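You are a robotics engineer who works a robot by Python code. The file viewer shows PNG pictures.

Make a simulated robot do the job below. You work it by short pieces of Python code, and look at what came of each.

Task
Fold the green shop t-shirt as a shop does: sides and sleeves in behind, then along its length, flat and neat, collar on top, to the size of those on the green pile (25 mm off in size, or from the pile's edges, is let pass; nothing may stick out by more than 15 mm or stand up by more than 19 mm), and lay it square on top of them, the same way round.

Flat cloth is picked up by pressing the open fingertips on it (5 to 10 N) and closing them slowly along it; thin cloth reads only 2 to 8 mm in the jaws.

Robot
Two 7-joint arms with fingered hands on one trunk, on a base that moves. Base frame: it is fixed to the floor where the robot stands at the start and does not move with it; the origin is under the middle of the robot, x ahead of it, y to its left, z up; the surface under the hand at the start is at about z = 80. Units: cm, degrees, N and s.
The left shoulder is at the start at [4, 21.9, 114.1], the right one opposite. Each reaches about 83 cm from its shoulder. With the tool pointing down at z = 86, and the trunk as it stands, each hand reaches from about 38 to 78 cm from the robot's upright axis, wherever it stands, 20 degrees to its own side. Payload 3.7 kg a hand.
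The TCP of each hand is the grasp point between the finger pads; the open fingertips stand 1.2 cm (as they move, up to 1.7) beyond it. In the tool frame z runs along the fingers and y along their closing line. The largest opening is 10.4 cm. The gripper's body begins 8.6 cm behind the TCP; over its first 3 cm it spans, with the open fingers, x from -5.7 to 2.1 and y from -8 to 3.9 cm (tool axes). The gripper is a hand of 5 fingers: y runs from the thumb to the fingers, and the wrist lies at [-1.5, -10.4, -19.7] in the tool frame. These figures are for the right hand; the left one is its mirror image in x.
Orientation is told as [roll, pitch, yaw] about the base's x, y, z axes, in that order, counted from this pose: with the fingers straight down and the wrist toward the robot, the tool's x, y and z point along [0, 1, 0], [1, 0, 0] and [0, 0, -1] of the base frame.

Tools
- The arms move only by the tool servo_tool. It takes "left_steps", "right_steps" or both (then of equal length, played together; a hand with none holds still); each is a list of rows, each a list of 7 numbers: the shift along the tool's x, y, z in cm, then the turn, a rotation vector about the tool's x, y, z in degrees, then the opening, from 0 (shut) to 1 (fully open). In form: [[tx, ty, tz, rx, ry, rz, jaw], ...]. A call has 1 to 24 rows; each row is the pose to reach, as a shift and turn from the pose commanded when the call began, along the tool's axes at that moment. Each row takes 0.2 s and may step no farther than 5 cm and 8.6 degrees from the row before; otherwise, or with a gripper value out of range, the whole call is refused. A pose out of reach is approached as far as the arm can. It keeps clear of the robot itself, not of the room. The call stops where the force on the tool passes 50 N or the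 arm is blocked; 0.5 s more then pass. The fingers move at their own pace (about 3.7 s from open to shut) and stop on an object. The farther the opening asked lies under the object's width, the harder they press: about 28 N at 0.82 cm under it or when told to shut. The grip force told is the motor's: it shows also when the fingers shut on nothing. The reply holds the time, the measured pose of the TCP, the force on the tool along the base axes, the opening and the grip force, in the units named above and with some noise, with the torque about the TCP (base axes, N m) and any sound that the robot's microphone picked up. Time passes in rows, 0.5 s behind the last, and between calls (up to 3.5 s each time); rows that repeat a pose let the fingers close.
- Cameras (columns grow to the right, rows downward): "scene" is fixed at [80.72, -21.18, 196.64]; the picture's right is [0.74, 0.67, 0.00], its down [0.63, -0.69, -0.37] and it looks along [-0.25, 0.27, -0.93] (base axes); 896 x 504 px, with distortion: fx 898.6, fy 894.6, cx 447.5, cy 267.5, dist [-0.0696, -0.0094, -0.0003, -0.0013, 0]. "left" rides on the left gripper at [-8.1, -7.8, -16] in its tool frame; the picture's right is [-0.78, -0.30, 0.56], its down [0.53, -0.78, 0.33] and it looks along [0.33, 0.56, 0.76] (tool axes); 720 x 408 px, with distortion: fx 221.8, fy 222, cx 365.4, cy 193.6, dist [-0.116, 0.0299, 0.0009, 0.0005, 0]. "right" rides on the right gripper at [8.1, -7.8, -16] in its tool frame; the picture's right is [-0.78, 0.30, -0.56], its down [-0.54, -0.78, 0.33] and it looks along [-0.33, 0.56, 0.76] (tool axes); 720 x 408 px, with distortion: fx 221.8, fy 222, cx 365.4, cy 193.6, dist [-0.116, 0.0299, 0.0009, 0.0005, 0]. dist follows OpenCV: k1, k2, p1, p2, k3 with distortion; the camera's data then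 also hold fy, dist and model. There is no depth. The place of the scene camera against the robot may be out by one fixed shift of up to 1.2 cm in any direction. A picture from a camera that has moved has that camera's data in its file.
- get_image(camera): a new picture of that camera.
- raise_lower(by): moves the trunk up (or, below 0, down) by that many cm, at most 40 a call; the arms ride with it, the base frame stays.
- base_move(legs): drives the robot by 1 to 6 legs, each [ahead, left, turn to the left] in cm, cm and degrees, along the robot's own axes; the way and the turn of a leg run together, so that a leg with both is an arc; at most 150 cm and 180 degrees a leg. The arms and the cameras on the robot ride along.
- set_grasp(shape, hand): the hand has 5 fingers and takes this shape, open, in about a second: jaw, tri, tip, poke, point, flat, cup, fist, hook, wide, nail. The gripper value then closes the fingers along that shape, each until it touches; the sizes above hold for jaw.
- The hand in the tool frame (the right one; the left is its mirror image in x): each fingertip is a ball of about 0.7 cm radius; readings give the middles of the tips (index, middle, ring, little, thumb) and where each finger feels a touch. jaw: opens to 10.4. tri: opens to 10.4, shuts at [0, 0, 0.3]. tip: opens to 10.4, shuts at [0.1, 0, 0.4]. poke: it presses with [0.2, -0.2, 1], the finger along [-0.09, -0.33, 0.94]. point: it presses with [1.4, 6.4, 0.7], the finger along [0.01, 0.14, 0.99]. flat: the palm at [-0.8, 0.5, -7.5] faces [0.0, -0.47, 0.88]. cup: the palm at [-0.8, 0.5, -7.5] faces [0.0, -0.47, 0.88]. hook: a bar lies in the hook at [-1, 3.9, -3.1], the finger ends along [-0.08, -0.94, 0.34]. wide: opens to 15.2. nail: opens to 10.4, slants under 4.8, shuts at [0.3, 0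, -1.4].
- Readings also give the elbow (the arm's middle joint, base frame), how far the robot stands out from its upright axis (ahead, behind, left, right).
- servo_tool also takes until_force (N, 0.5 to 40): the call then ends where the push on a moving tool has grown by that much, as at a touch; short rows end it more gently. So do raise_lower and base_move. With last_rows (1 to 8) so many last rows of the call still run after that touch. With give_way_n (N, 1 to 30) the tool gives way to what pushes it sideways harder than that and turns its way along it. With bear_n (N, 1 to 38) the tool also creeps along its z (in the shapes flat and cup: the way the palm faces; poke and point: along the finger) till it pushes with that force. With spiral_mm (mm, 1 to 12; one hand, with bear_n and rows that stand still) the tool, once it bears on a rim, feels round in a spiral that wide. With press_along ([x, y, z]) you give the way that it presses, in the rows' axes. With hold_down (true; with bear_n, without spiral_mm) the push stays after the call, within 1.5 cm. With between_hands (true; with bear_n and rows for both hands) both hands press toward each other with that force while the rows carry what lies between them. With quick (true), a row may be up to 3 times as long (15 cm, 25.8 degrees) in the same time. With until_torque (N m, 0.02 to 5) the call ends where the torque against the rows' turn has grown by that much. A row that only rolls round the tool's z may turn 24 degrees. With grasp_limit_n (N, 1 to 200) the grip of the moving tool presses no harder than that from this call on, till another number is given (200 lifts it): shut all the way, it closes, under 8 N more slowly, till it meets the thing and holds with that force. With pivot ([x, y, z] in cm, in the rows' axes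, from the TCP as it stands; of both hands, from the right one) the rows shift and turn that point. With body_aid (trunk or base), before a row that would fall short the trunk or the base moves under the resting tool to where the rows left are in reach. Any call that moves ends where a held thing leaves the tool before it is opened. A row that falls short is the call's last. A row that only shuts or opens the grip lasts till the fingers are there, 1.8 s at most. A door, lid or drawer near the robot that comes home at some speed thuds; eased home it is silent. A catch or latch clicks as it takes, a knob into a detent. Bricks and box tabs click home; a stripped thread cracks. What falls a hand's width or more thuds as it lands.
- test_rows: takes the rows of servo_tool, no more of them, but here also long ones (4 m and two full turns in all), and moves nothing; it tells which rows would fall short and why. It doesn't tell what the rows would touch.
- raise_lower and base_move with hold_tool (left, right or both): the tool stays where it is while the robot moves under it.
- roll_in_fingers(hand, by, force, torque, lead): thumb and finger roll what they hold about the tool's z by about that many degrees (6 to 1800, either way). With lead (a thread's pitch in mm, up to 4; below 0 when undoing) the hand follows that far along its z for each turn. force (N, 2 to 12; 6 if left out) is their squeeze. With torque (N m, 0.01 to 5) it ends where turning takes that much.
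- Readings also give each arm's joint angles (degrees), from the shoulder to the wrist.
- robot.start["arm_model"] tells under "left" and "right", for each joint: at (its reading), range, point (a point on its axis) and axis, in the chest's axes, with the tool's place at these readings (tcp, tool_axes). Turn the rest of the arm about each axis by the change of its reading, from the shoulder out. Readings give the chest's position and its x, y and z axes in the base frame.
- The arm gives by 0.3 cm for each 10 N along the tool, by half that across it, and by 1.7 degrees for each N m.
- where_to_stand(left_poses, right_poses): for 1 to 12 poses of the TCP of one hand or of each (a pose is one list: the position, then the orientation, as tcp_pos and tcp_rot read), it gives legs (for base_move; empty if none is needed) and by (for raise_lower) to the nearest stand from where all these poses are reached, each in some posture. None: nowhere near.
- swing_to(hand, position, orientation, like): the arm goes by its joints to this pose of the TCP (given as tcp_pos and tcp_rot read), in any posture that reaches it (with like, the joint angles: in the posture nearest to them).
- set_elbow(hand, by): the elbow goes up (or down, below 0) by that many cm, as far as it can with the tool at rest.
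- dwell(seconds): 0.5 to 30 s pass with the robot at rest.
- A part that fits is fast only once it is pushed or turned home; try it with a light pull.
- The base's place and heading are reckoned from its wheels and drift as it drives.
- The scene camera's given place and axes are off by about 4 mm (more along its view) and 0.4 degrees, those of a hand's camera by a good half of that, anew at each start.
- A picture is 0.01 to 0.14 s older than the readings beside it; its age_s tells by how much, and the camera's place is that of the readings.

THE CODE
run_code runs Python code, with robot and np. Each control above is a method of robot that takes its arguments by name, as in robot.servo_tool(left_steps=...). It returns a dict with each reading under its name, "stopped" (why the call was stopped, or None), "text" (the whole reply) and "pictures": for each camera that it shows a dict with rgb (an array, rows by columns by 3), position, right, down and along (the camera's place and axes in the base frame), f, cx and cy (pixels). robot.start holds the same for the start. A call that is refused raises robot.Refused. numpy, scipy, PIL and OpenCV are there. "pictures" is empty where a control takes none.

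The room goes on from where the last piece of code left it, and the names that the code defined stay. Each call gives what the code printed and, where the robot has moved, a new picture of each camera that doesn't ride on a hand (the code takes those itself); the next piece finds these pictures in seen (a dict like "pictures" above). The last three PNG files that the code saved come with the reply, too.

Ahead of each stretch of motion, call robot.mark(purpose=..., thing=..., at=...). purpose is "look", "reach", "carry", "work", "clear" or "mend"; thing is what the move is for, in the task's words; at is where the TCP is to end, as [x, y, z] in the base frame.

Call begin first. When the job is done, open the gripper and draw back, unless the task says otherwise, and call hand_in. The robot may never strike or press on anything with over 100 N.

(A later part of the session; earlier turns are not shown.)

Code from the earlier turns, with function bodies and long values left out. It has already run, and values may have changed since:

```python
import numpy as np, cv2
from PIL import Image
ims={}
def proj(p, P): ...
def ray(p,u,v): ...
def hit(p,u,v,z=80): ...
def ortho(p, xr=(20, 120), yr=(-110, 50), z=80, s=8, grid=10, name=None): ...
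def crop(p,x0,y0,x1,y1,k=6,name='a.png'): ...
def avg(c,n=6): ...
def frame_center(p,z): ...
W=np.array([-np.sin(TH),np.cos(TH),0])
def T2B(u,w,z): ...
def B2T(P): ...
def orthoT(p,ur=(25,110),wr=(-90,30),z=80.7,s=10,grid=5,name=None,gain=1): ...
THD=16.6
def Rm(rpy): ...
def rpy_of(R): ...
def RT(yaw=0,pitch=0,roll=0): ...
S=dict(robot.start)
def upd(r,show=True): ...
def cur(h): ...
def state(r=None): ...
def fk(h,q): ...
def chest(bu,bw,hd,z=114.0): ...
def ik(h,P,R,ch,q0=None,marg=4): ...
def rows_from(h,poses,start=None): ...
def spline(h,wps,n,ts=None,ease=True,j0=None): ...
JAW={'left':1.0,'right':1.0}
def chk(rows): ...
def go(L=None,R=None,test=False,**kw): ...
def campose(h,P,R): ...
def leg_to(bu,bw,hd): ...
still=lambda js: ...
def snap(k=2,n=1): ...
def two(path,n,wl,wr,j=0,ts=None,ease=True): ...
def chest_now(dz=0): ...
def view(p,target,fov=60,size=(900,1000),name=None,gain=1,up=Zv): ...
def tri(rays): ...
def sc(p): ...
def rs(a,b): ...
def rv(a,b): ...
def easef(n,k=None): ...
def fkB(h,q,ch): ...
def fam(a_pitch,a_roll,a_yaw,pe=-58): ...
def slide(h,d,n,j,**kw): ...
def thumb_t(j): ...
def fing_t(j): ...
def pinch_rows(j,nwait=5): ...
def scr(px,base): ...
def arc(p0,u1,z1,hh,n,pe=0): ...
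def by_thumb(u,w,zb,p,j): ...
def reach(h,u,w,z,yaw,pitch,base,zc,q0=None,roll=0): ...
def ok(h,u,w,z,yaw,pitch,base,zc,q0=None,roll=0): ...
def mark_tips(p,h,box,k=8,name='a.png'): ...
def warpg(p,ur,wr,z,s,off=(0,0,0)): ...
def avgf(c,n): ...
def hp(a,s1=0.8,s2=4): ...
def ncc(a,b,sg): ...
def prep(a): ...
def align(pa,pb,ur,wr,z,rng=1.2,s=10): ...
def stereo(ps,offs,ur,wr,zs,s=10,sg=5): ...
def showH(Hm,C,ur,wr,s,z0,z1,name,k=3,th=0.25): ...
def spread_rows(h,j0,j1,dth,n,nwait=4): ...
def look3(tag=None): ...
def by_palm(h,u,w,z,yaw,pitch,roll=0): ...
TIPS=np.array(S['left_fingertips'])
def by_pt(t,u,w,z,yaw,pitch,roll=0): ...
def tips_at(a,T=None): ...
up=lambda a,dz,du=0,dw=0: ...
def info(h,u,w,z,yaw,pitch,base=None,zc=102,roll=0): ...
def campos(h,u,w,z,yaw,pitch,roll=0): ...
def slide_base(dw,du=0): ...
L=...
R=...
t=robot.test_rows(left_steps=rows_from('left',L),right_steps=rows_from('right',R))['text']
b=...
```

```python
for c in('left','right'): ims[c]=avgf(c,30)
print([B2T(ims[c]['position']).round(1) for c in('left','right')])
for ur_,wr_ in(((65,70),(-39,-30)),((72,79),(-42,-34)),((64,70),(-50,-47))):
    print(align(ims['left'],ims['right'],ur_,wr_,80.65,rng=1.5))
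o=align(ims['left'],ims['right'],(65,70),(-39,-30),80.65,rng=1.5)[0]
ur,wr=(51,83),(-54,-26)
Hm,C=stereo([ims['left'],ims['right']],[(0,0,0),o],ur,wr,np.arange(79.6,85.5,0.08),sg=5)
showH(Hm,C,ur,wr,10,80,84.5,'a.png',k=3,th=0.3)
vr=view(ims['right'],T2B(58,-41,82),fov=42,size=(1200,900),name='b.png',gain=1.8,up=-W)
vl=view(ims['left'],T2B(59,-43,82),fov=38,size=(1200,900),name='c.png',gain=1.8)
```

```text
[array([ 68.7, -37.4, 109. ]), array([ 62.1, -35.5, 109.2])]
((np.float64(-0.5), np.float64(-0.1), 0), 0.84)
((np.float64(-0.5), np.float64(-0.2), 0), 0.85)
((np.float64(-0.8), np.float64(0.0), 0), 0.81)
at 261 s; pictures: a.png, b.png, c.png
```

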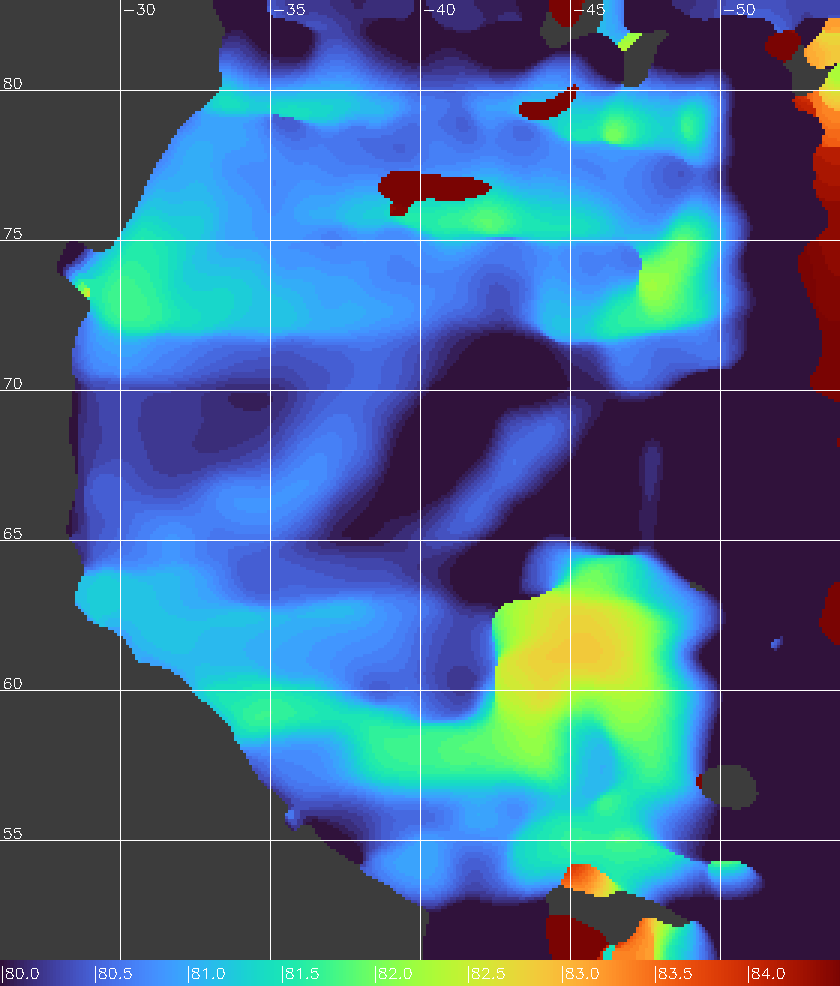

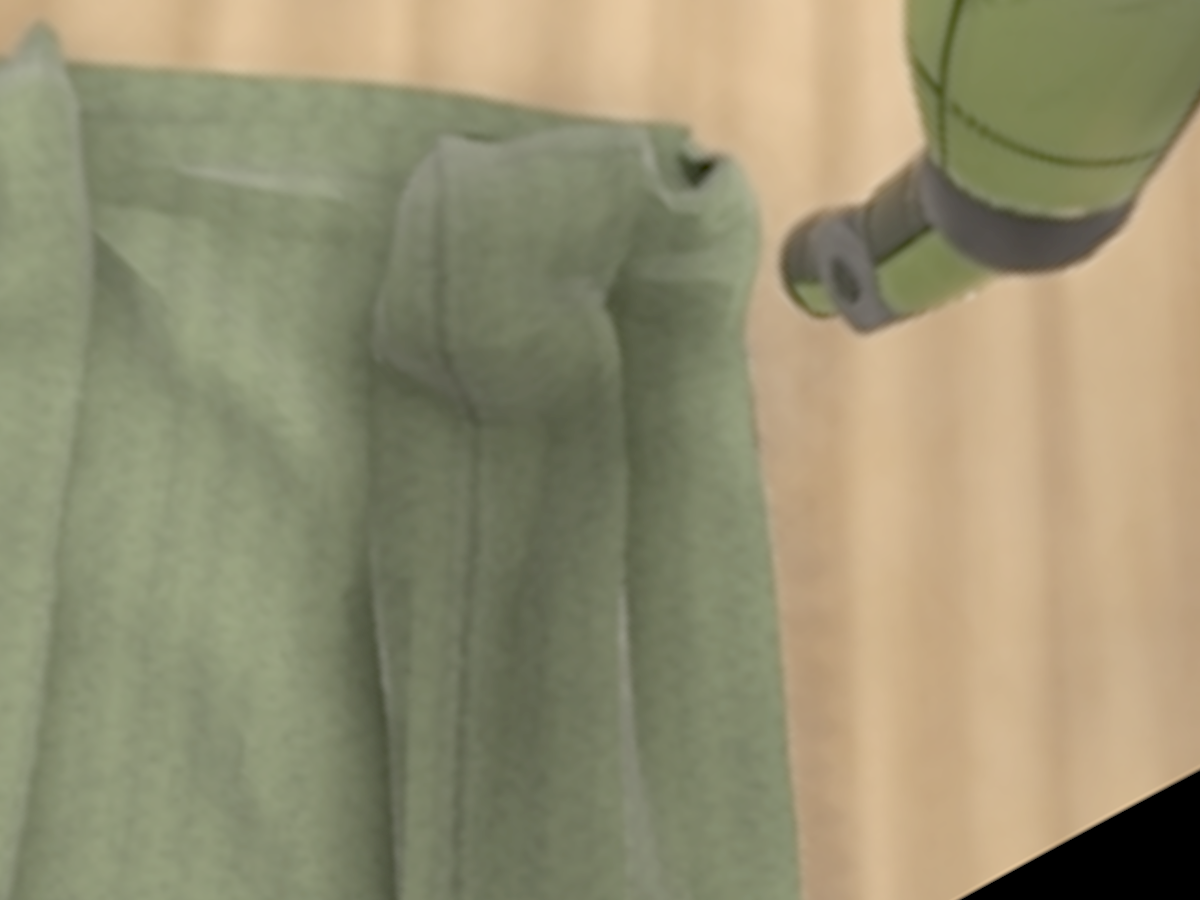

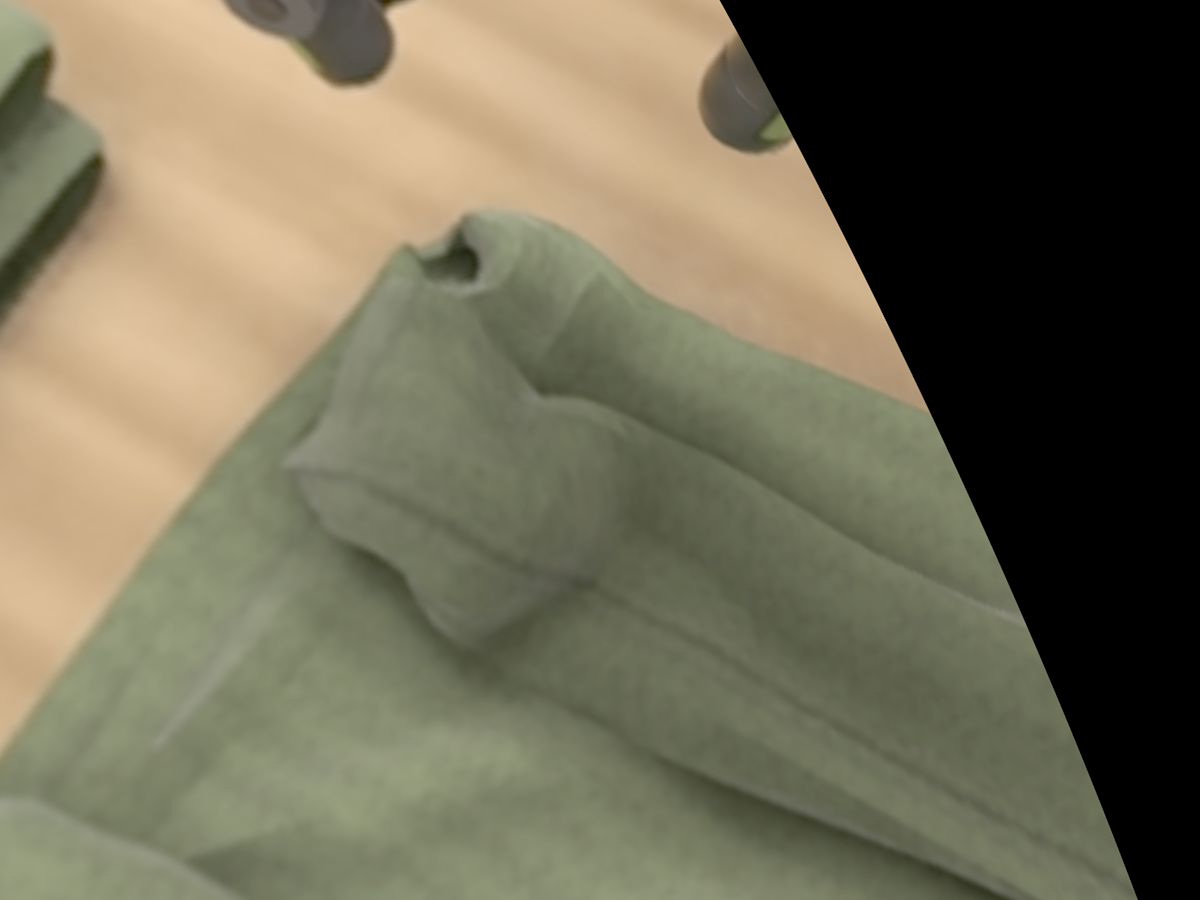

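```python
TIPR=TIPS*np.array([-1,1,1])
b=(9.6,-24.6,-33.7)
a0=by_pt(TIPR[1],61.3,-45.3,82.5,-22,-25,0)
print(a0);print(tips_at(a0,TIPR))
for a in(up(a0,7),a0,up(a0,0,5,-4)): print(info('right',*a[:5],b,102.7))
R=spline('right',[[a0[0]+1,a0[1]-1,88,-24,-22,0,0.8]],12)
robot.mark(purpose='mend',thing='green t-shirt: smooth the near side flap at the hem',at=list(map(float,T2B(*a0[:3]))))
t=robot.test_rows(right_steps=rows_from('right',R))['text'];print(t[:100])
print(min(np.linalg.norm(ims['left']['position']-(p[0]+p[1]@np.array([8.1,-7.8,-16]))) for p in R))
if t.startswith('every row'):
    go(None,R)
    r=robot.set_grasp(shape='flat',hand='right');upd(r,False);JAW['right']=1.0
    TIPR=np.array(S['right_fingertips']);print(TIPR,B2T(S['right_elbow']))
    a0=by_pt(TIPR[1],61.3,-45.3,82.5,-22,-25,0);print(tips_at(a0,TIPR))
    R=spline('right',[up(a0,2.6,-0.4,0.4)+[1.0],up(a0,0.4,0.2,-0.2)+[1.0],up(a0,0,1.2,-1.1)+[1.0],up(a0,-0.1,3.6,-3.2)+[1.0]],20,ts=[0.33,0.55,0.7,1.0])
    print(robot.test_rows(right_steps=rows_from('right',R))['text'][:100])
    ims['right']=avgf('right',6)
    Image.fromarray(ims['right']['rgb']).resize((1440,816),Image.BICUBIC).save('b.png')
```

```text
[53.59256899456361, -40.97803682818977, 76.2390462677038, -22, -25, 0]
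[[ 61.16 -42.77  82.59]
 [ 61.3  -45.3   82.5 ]
 [ 59.63 -46.92  82.5 ]
 [ 56.36 -48.06  82.77]
 [ 57.91 -38.43  82.84]]
[103, 0, -112, 113, -148, 84, -64] e0.00 el[28, -61, 109] d37.2
[96, -4, -121, 108, -155, 83, -58] e0.00 el[29, -60, 105] d39.0
[95, 0, -120, 99, -157, 73, -65] e0.00 el[28, -61, 104] d42.9
every row is in reach
right fingertips at the last pose, as now bent (base frame): [[67.3, -24.5, 88
7.122156696462711
steps [(np.float64(0.68), np.float64(6.17))]
t 264.1 stopped None base [16.2, -20.81, -17.1] T [  9.6 -24.6] chest z 102.65
  left T [ 76.98 -44.95  93.06] r/p/y [  0.2   0.  -87.7] F [0.2, -0.2, -0.1] w 4.6 gf 0.1 q [95, 23, -71, 33, 100, -78, -44]
  right T [ 54.6  -42.06  87.93] r/p/y [  0.  -22.2 -24.2] F [-0.1, -0.1, 0.3] w 8.24 gf 0.0 q [102, 4, -101, 110, -141, 86, -76]
[[ 1.09  9.21 -2.15]
 [-1.03 10.46 -1.77]
 [-3.21  9.18 -1.79]
 [-5.33  7.2  -3.24]
 [ 4.54  5.32 -4.55]] [ 26.37178457 -62.43629616 108.99      ]
[[ 60.89 -42.85  82.32]
 [ 61.3  -45.3   82.5 ]
 [ 59.4  -46.88  81.98]
 [ 56.37 -47.95  82.45]
 [ 57.98 -37.95  82.85]]
every row is in reach
right fingertips at the last pose, as now bent (base frame): [[75.0, -25.6, 82
at 265 s; pictures: scene, b.png
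```

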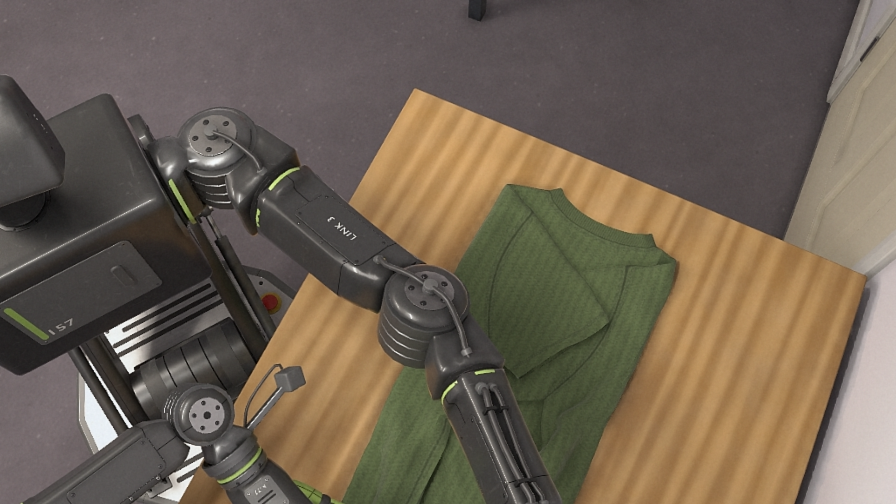

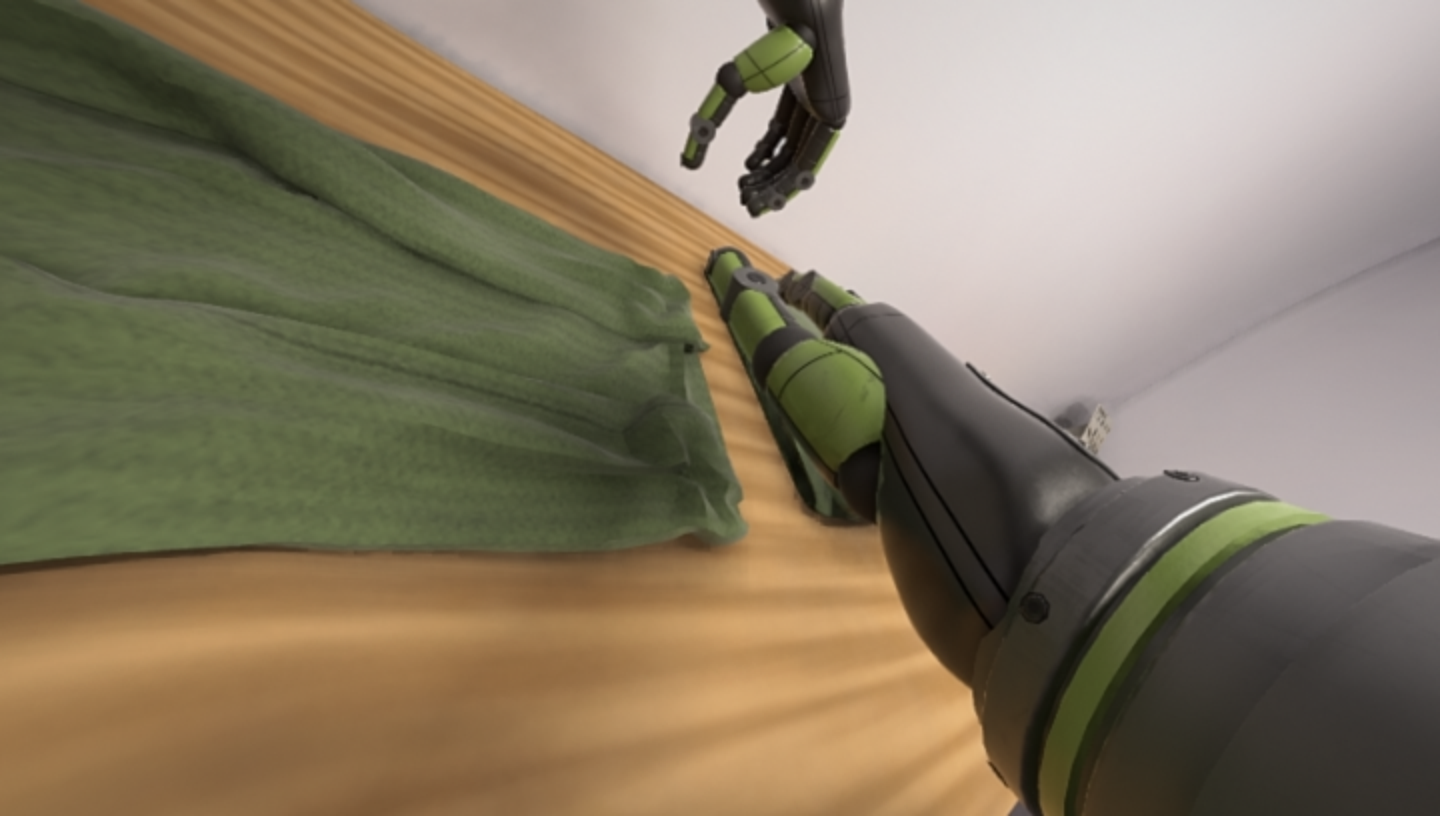

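```python
for yaw in(-22,-32,-42):
  for p in(-25,-22):
    a0=by_pt(TIPR[1],61.3,-45.5,82.65,yaw,p,-2)
    print(yaw,p,info('right',*a0[:5],b,102.7,-2),'|',info('right',*up(a0,0,4,-3.5)[:5],b,102.7,-2))
a0=by_pt(TIPR[1],61.3,-45.5,82.65,-38,-23,-2);print(tips_at(a0,TIPR))
```

```text
-22 -25 [90, -1, -115, 108, -158, 88, -66] e0.00 el[29, -61, 102] d39.1 | [90, 2, -114, 100, -159, 78, -71] e0.00 el[28, -62, 102] d42.1
-22 -22 [91, 0, -113, 108, -154, 86, -69] e0.00 el[28, -61, 103] d39.0 | [91, 3, -113, 101, -155, 77, -74] e0.00 el[28, -63, 103] d42.1
-32 -25 [89, -8, -113, 100, -152, 96, -63] e0.00 el[31, -57, 101] d42.2 | [89, -5, -113, 93, -153, 87, -68] e0.00 el[30, -59, 102] d44.9
-32 -22 [90, -8, -111, 101, -149, 95, -65] e0.00 el[30, -57, 102] d42.1 | [90, -5, -111, 93, -149, 86, -70] e0.00 el[30, -59, 102] d44.8
-42 -25 [87, -16, -112, 90, -147, 102, -61] e0.00 el[32, -53, 101] d46.0 | [87, -13, -112, 83, -148, 94, -66] e0.00 el[31, -54, 101] d48.5
-42 -22 [88, -15, -110, 90, -144, 101, -62] e0.00 el[32, -54, 101] d45.8 | [88, -12, -110, 83, -145, 93, -67] e0.00 el[31, -55, 101] d48.3
[[ 61.61 -43.04  82.44]
 [ 61.3  -45.5   82.65]
 [ 59.   -46.47  82.24]
 [ 55.82 -46.61  82.87]
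 [ 60.26 -37.5   83.02]]
at 265 s; pictures: none, as the robot has not moved
```

```python
a0=by_pt(TIPR[1],61.2,-46.2,82.65,-33,-23,-2);print(tips_at(a0,TIPR))
R=spline('right',[up(a0,2.6,-0.4,0.4)+[1.0],up(a0,0.4,0.2,-0.2)+[1.0],up(a0,0,1.2,-1.0)+[1.0],up(a0,-0.15,4.2,-3.2)+[1.0]],20,ts=[0.33,0.55,0.7,1.0])
t=robot.test_rows(right_steps=rows_from('right',R))['text'];print(t[:100])
if t.startswith('every row'):
    r=go(None,R);print([l for l in r['text'].split('\n') if 'leant' in l or 'stop' in l or 'touch' in l],B2T(S['right_elbow']))
    for c in('left','right'): ims[c]=avgf(c,6)
    orthoT(ims['left'],ur=(50,86),wr=(-58,-24),z=80.8,s=26,gain=1.4,name='a.png')
```

```text
[[ 61.3  -43.72  82.44]
 [ 61.2  -46.2   82.65]
 [ 58.99 -47.36  82.24]
 [ 55.84 -47.78  82.87]
 [ 59.47 -38.32  83.02]]
every row is in reach
right fingertips at the last pose, as now bent (base frame): [[76.2, -26.2, 82
steps [(np.float64(1.77), np.float64(2.26))]
t 269.4 stopped None base [16.2, -20.81, -17.1] T [  9.6 -24.6] chest z 102.69
  left T [ 76.98 -44.95  93.06] r/p/y [  0.2   0.  -87.7] F [-0.2, 0.1, -0.3] w 4.6 gf 0.1 q [94, 22, -69, 33, 98, -78, -44]
  right T [ 58.46 -43.73  76.71] r/p/y [ -2.  -23.  -32.7] F [-0.4, -0.3, 0.4] w 9.59 gf 0.1 q [78, -2, -100, 92, -162, 91, -81]
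['stops so far: 1'] [ 27.91866109 -59.66262116  95.91      ]
at 269 s; pictures: scene, a.png
```

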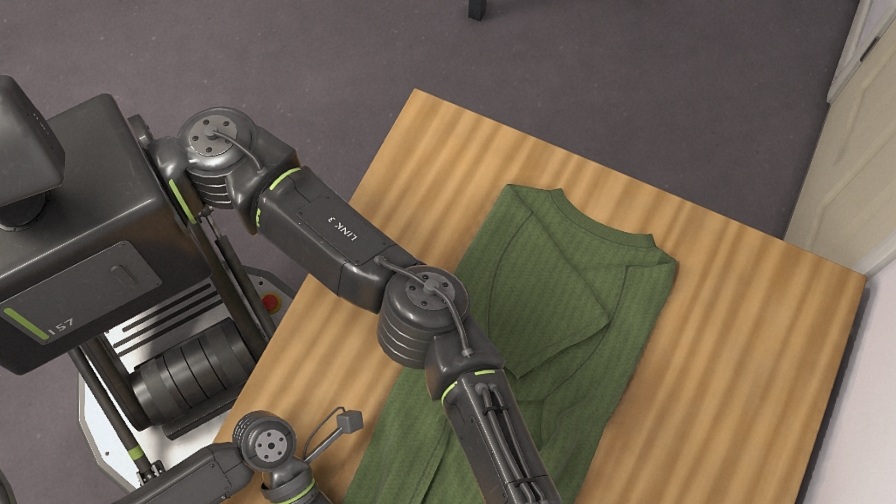

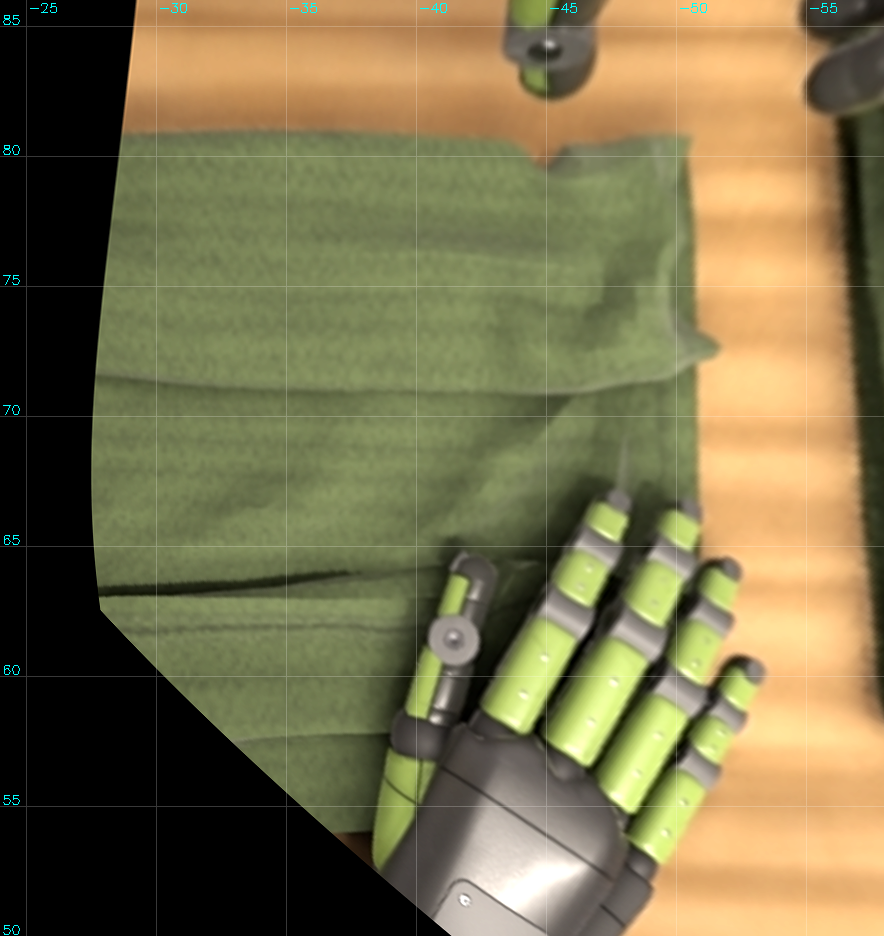

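```python
P,Rr=cur('right');c=B2T(P)
R=spline('right',[[c[0]+0.5,c[1]-0.6,c[2]+1.2,-34,-22,-2,1.0],[58,-46,83,-42,-15,-1,1.0],[55.5,-47,91,-58,-5,1,1.0]],12,ts=[0.18,0.55,1])
t=robot.test_rows(right_steps=rows_from('right',R))['text'];print(t[:100])
if t.startswith('every row'):
    r=go(None,R);print([l for l in r['text'].split('\n') if 'leant' in l or 'stop' in l or 'touch' in l],B2T(S['right_elbow']))
    for c in('left','right'): ims[c]=avgf(c,16)
    a=orthoT(ims['left'],ur=(50,86),wr=(-56,-24),z=80.8,s=22,gain=1.5)
    b_=orthoT(ims['right'],ur=(50,86),wr=(-56,-24),z=81.1,s=22,gain=1.5)
    Image.fromarray(np.hstack([a,b_])).save('a.png')
    vr=view(ims['right'],T2B(59,-42,82),fov=42,size=(1200,900),name='b.png',gain=1.8,up=-W)
```

```text
every row is in reach
right fingertips at the last pose, as now bent (base frame): [[74.3, -34.4, 94
steps [(np.float64(2.1), np.float64(4.65))]
t 272.2 stopped None base [16.2, -20.81, -17.1] T [  9.6 -24.6] chest z 102.6
  left T [ 76.98 -44.94  93.06] r/p/y [  0.2   0.  -87.7] F [-0.1, -0.2, -0.1] w 4.6 gf 0.0 q [94, 22, -69, 33, 98, -78, -44]
  right T [ 55.49 -46.95  91.01] r/p/y [  0.9  -5.2 -58.1] F [-0.3, -0.2, 0.3] w 9.59 gf 0.1 q [102, -2, -90, 85, -118, 103, -74]
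['stops so far: 1'] [ 27.99532689 -59.68547623 109.4       ]
at 272 s; pictures: scene, a.png, b.png
```

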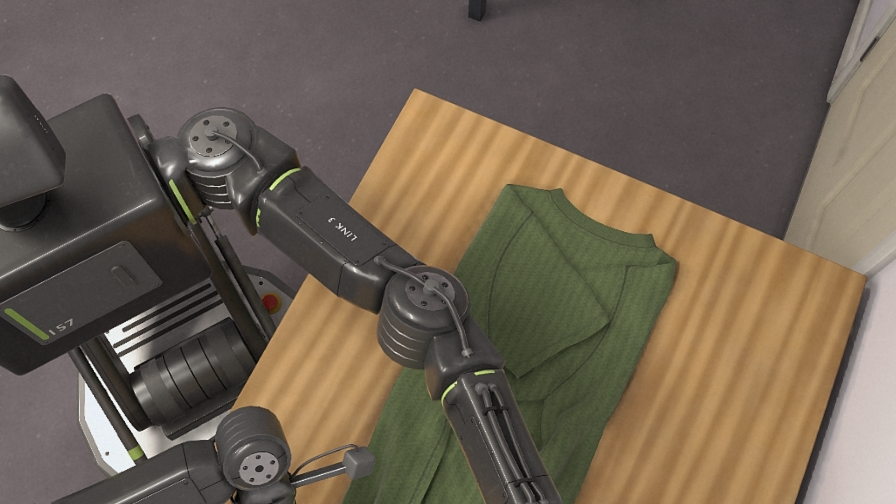

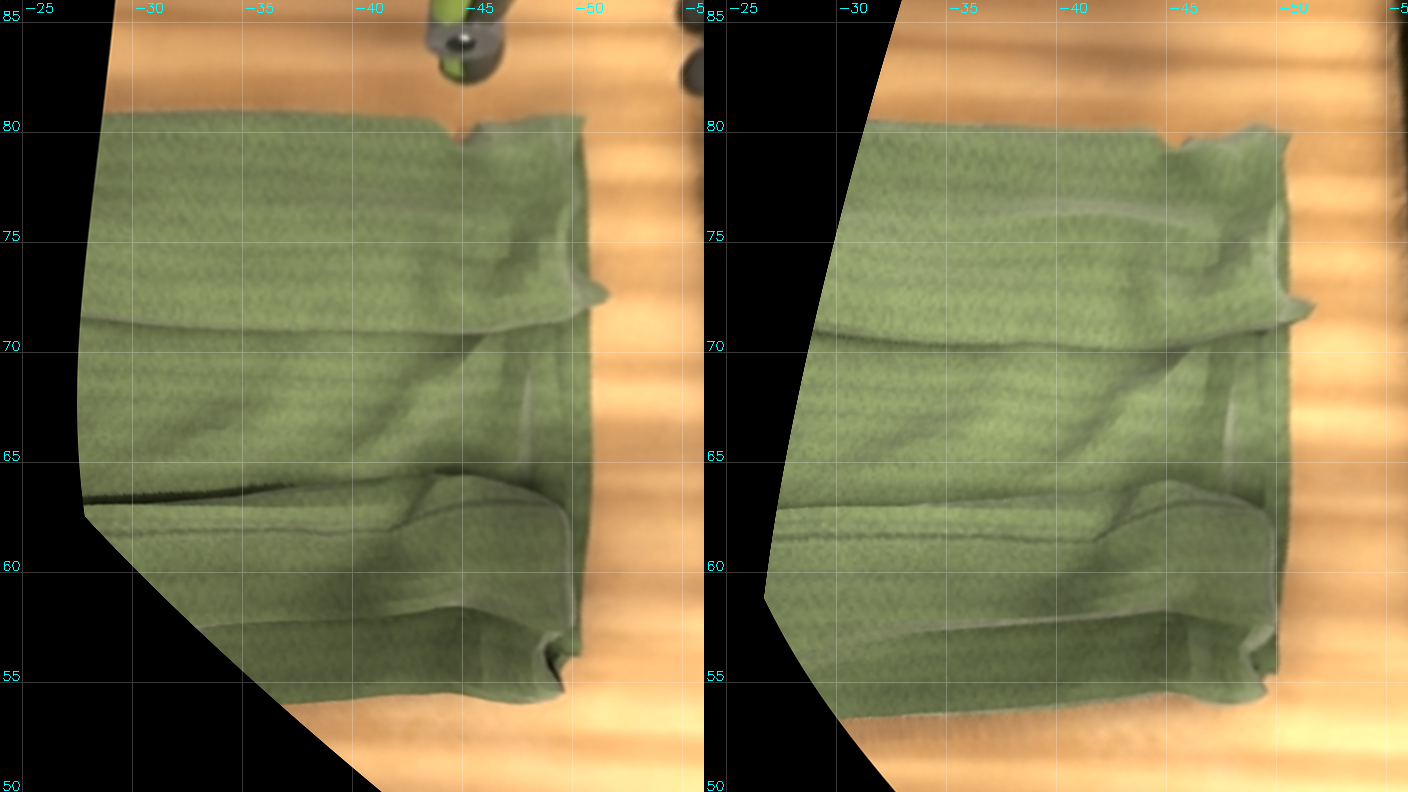

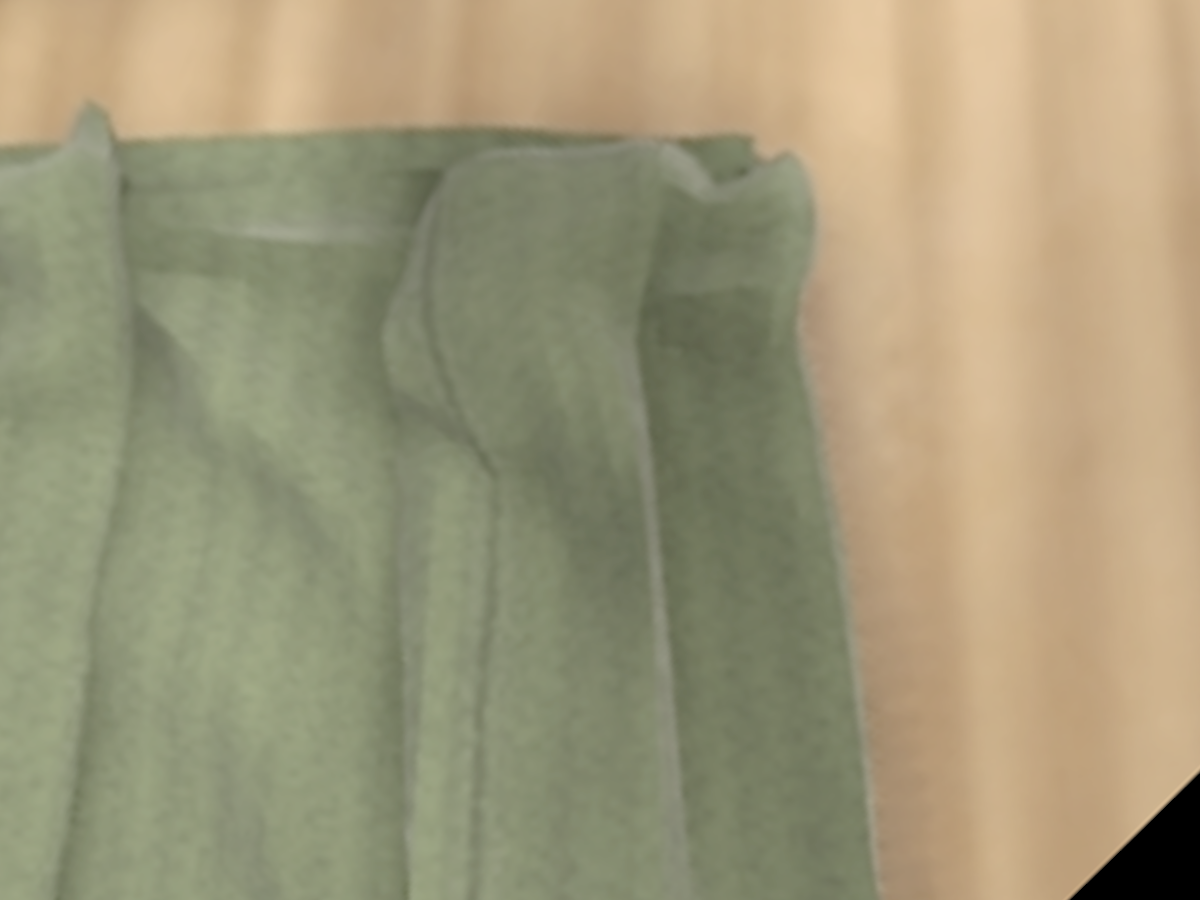

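```python
robot.mark(purpose='reach',thing='green t-shirt: hem corners',at=list(map(float,T2B(77.8,-48.4,82))))
r=robot.set_grasp(shape='jaw',hand='right');upd(r,False);JAW['right']=1.0
r=robot.base_move(legs=[leg_to(10.4,-28.8,-33.5)]);upd(r)
x,y,h=S['robot x, y, heading'];b=(*B2T([x,y,0])[:2],h-THD)
print(info('left',77.8,-48.4,81.7,-88,2,b,102.7),info('right',56.6,-47.9,81.8,-80,2,b,102.7,2),info('right',56.6,-43,94,-80,6,b,102.7,2))
L=spline('left',[[77.8,-48.4,85,-88,2,0,0.45]],14)
R=spline('right',[[56.6,-47.9,85.3,-80,2,2,0.45]],14)
print((campos('left',77.8,-48.4,85,-88,2)-campos('right',56.6,-47.9,85.3,-80,2,2)).round(1))
t=robot.test_rows(left_steps=rows_from('left',L),right_steps=rows_from('right',R))['text'];print(t[:100])
if t.startswith('every row'):
    go(L,R)
    for c in('left','right'): ims[c]=avgf(c,6)
    a=orthoT(ims['left'],ur=(50,86),wr=(-58,-34),z=80.5,s=26,gain=1.4)
    b_=orthoT(ims['right'],ur=(50,86),wr=(-58,-34),z=80.7,s=26,gain=1.4)
    Image.fromarray(np.hstack([a,b_])).save('a.png')
```

```text
t 274.6 stopped None base [17.8, -24.39, -17.0] T [ 10.1 -28.5] chest z 102.61
  left T [ 77.87 -48.99  93.06] r/p/y [  0.2   0.  -87.6] F [0.1, -0.2, -0.1] w 4.6 gf 0.1 q [94, 22, -69, 33, 98, -78, -44]
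  right T [ 56.41 -51.06  91.  ] r/p/y [  0.9  -5.2 -57.9] F [-0.5, -0.3, 0.4] w 9.62 gf 0.2 q [102, -2, -90, 85, -118, 103, -74]
[83, 24, -70, 36, 98, -70, -47] e0.00 el[57, -20, 100] d59.2 [91, -11, -93, 70, -117, 107, -55] e0.00 el[32, -59, 103] d52.2 [107, -18, -88, 61, -102, 111, -59] e0.00 el[32, -55, 112] d54.5
[ 6.7 -2.  -0.6]
every row is in reach
left fingertips at the last pose, as now bent (base frame): [[88.8, -27.3, 84.
steps [(np.float64(0.73), np.float64(0.19)), (np.float64(0.59), np.float64(2.12))]
t 278.1 stopped None base [17.79, -24.38, -17.0] T [ 10.1 -28.4] chest z 102.6
  left T [ 77.8  -48.32  84.99] r/p/y [  0.1   1.9 -88. ] F [0.0, 0.0, -0.1] w 4.6 gf 0.0 q [86, 25, -69, 39, 96, -73, -44]
  right T [ 56.63 -47.82  85.32] r/p/y [  2.    2.2 -79.8] F [-0.4, -0.1, 0.1] w 4.47 gf 0.1 q [96, -11, -92, 71, -113, 108, -56]
at 278 s; pictures: scene, a.png
```

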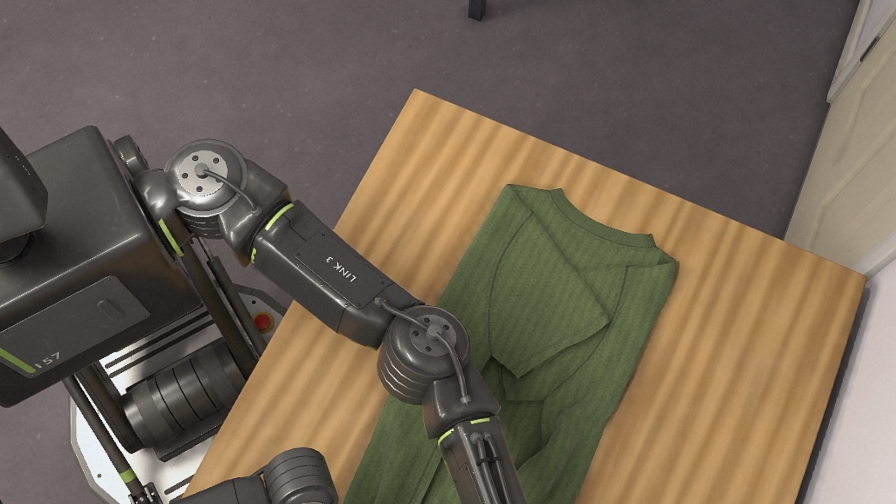

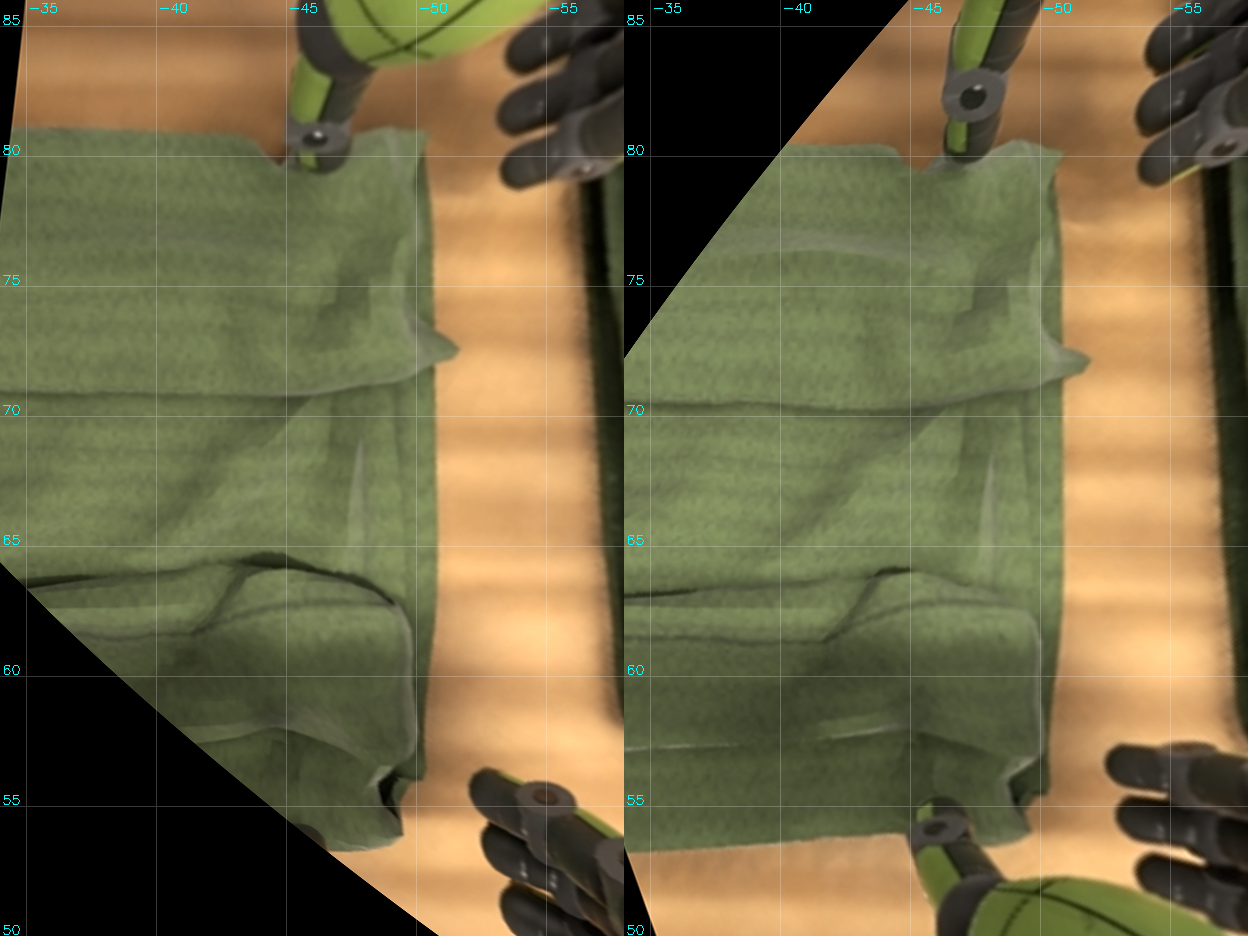

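```python
L=spline('left',[[77.7,-48.05,82.0,-88,2,0,0.52]],5)
R=spline('right',[[56.7,-47.75,82.1,-80,2,2,0.52]],5)
go(L,R)
def pinch_move(h,j,d,nwait=4,n=13):
    P,Rr=cur(h);dd=Rr.T@T2B(*d)
    rows=still([j]*nwait)
    for x in np.r_[np.linspace(0,1,n+1)[1:],1,1]:
        rows.append([*map(float,dd*x),0,0,0,float(j*(1-x))])
    return rows
r=robot.servo_tool(left_steps=pinch_move('left',0.52,(0,1.7,0)),right_steps=pinch_move('right',0.52,(-0.2,1.7,0)),bear_n=7);upd(r);JAW['left']=JAW['right']=0
print([l for l in r['text'].split('\n') if 'leant' in l or 'stop' in l or 'touch' in l])
for c in('left','right'): ims[c]=avgf(c,6)
vl=view(ims['left'],T2B(57,-45,82),fov=40,size=(1200,900),name='a.png',gain=1.7)
vr=view(ims['right'],T2B(77,-45,82),fov=40,size=(1200,900),name='b.png',gain=1.7)
```

```text
steps [(np.float64(0.86), np.float64(0.04)), (np.float64(0.92), np.float64(0.08))]
t 279.5 stopped None base [17.79, -24.38, -17.0] T [ 10.1 -28.4] chest z 102.6
  left T [ 77.66 -48.09  82.  ] r/p/y [  0.2   1.9 -88. ] F [0.0, -0.3, 0.2] w 5.3 gf 0.1 q [82, 26, -68, 41, 95, -71, -45]
  right T [ 56.71 -47.82  82.04] r/p/y [  2.    1.7 -80.3] F [-0.4, -0.3, 0.6] w 5.28 gf 0.2 q [93, -12, -95, 70, -114, 106, -54]
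t 283.8 stopped None base [17.79, -24.39, -17.0] T [ 10.1 -28.5] chest z 102.6
  left T [ 77.59 -46.53  81.6 ] r/p/y [ -0.1   1.6 -88.1] F [-0.6, -1.4, 8.0] w 0.94 gf 27.8 q [81, 29, -67, 44, 96, -71, -45]
  right T [ 56.53 -46.19  81.42] r/p/y [  2.3   1.3 -80.4] F [1.9, -1.3, 6.7] w 1.14 gf 27.9 q [92, -14, -96, 69, -115, 106, -52]
['left_touch: [[-1.04, 1.53, 1.24], -, -, -, -]', 'right_touch: [[0.87, 1.45, 1.24], -, -, -, -]', 'stops so far: 1']
at 284 s; pictures: scene, a.png, b.png
```

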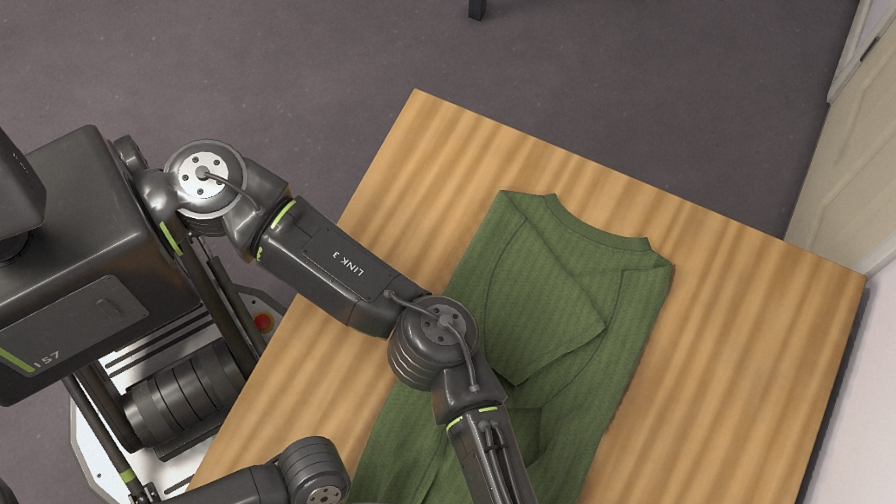

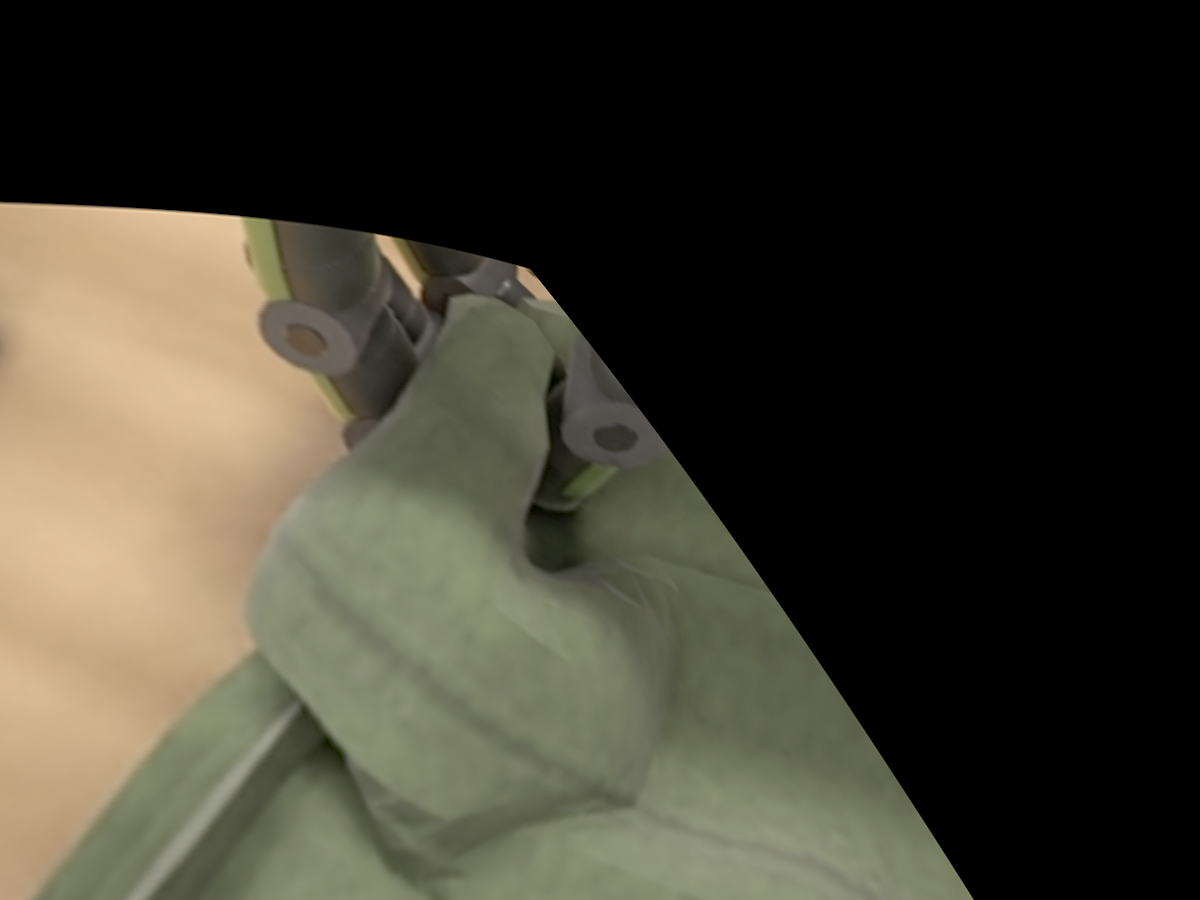

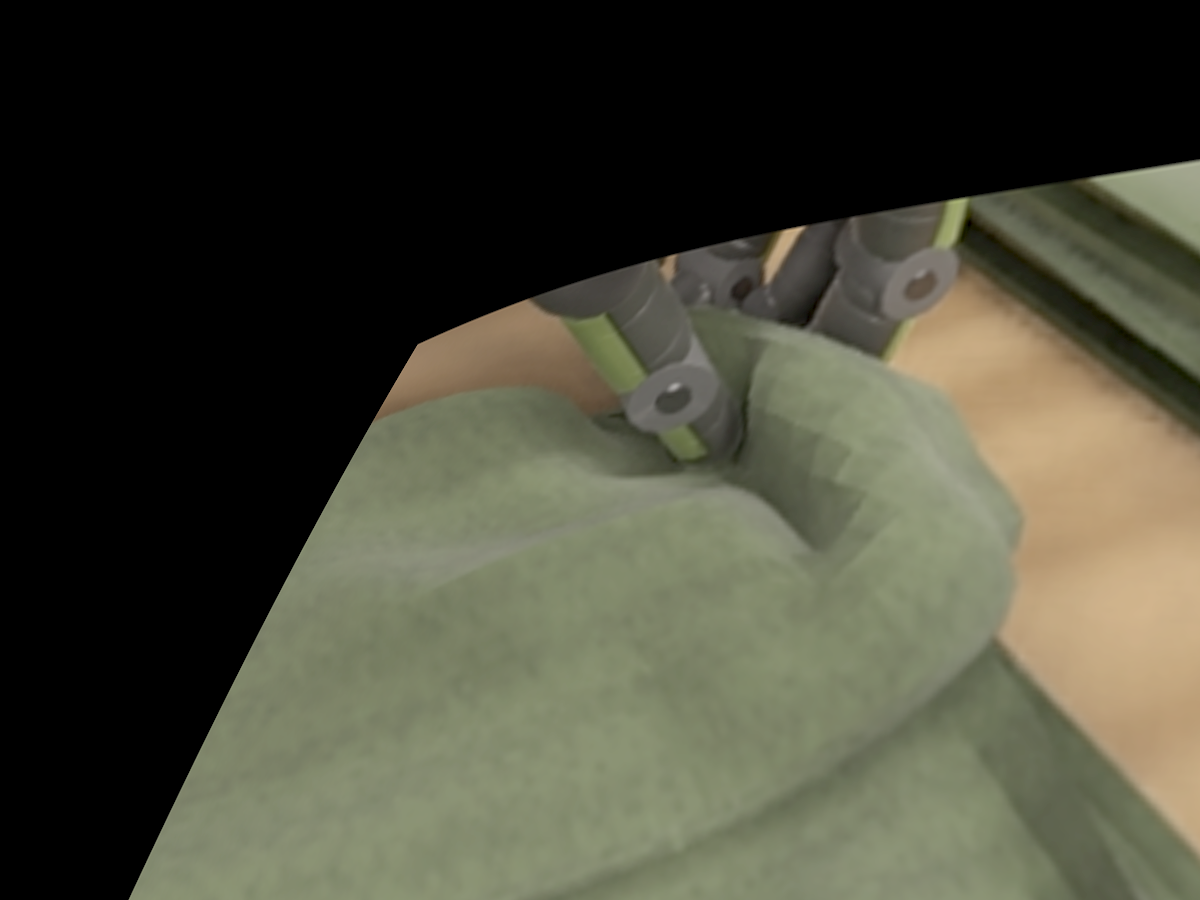

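```python
robot.mark(purpose='work',thing='green t-shirt: fold the hem up to the shoulders',at=list(map(float,T2B(77.6,8,83.5))))
L=spline('left',[[77.6,-45.7,84.2,-88,1,0,0],[77.7,-43.7,89,-88,0,0,0],[77.7,-42.4,92.8,-88,0,0,0]],10)
R=spline('right',[[56.5,-45.4,84.2,-79,2,2,0],[56.4,-43.4,89,-77,4,2,0],[56.4,-42.1,92.9,-75,6,2,0]],10)
print(info('right',56.4,-42.1,92.9,-75,6,b,102.7,2))
t=robot.test_rows(left_steps=rows_from('left',L),right_steps=rows_from('right',R))['text'];print(t[:200])
if t.startswith('every row'):
    r=go(L,R);print([l for l in r['text'].split('\n') if 'leant' in l or 'stop' in l or 'touch' in l])
    for c in('left','right','scene'): ims[c]=avgf(c,6)
    ims['scene']=sc(ims['scene'])
    vl=view(ims['left'],T2B(67,-40,88),fov=85,size=(1400,1000),name='a.png',gain=1.6,up=-W)
    vr=view(ims['right'],T2B(67,-40,88),fov=85,size=(1400,1000),name='b.png',gain=1.6,up=-W)
    orthoT(ims['scene'],ur=(48,86),wr=(-32,20),z=80.8,s=24,name='c.png',gain=1.5);
```

```text
[104, -17, -85, 65, -106, 111, -61] e0.00 el[32, -56, 110] d53.6
every row is in reach
left fingertips at the last pose, as now bent (base frame): [[86.6, -20.1, 91.9], [88.1, -19.1, 92.0], [89.6, -18.2, 92.2], [91.1, -17.9, 93.5], [86.5, -18.4, 92.4]]
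right finger
steps [(np.float64(1.71), np.float64(0.41)), (np.float64(1.75), np.float64(1.11))]
t 286.6 stopped None base [17.79, -24.39, -17.0] T [ 10.1 -28.5] chest z 102.66
  left T [ 77.73 -42.26  92.3 ] r/p/y [  0.2   0.7 -87.9] F [-0.1, -0.3, -0.2] w 0.73 gf 27.6 q [90, 35, -64, 50, 96, -81, -40]
  right T [ 56.48 -42.11  92.6 ] r/p/y [  1.6   6.2 -75. ] F [-0.2, 0.0, 0.0] w 0.73 gf 28.4 q [110, -17, -93, 65, -96, 105, -60]
['stops so far: 1']
at 287 s; pictures: scene, a.png, b.png, c.png
```

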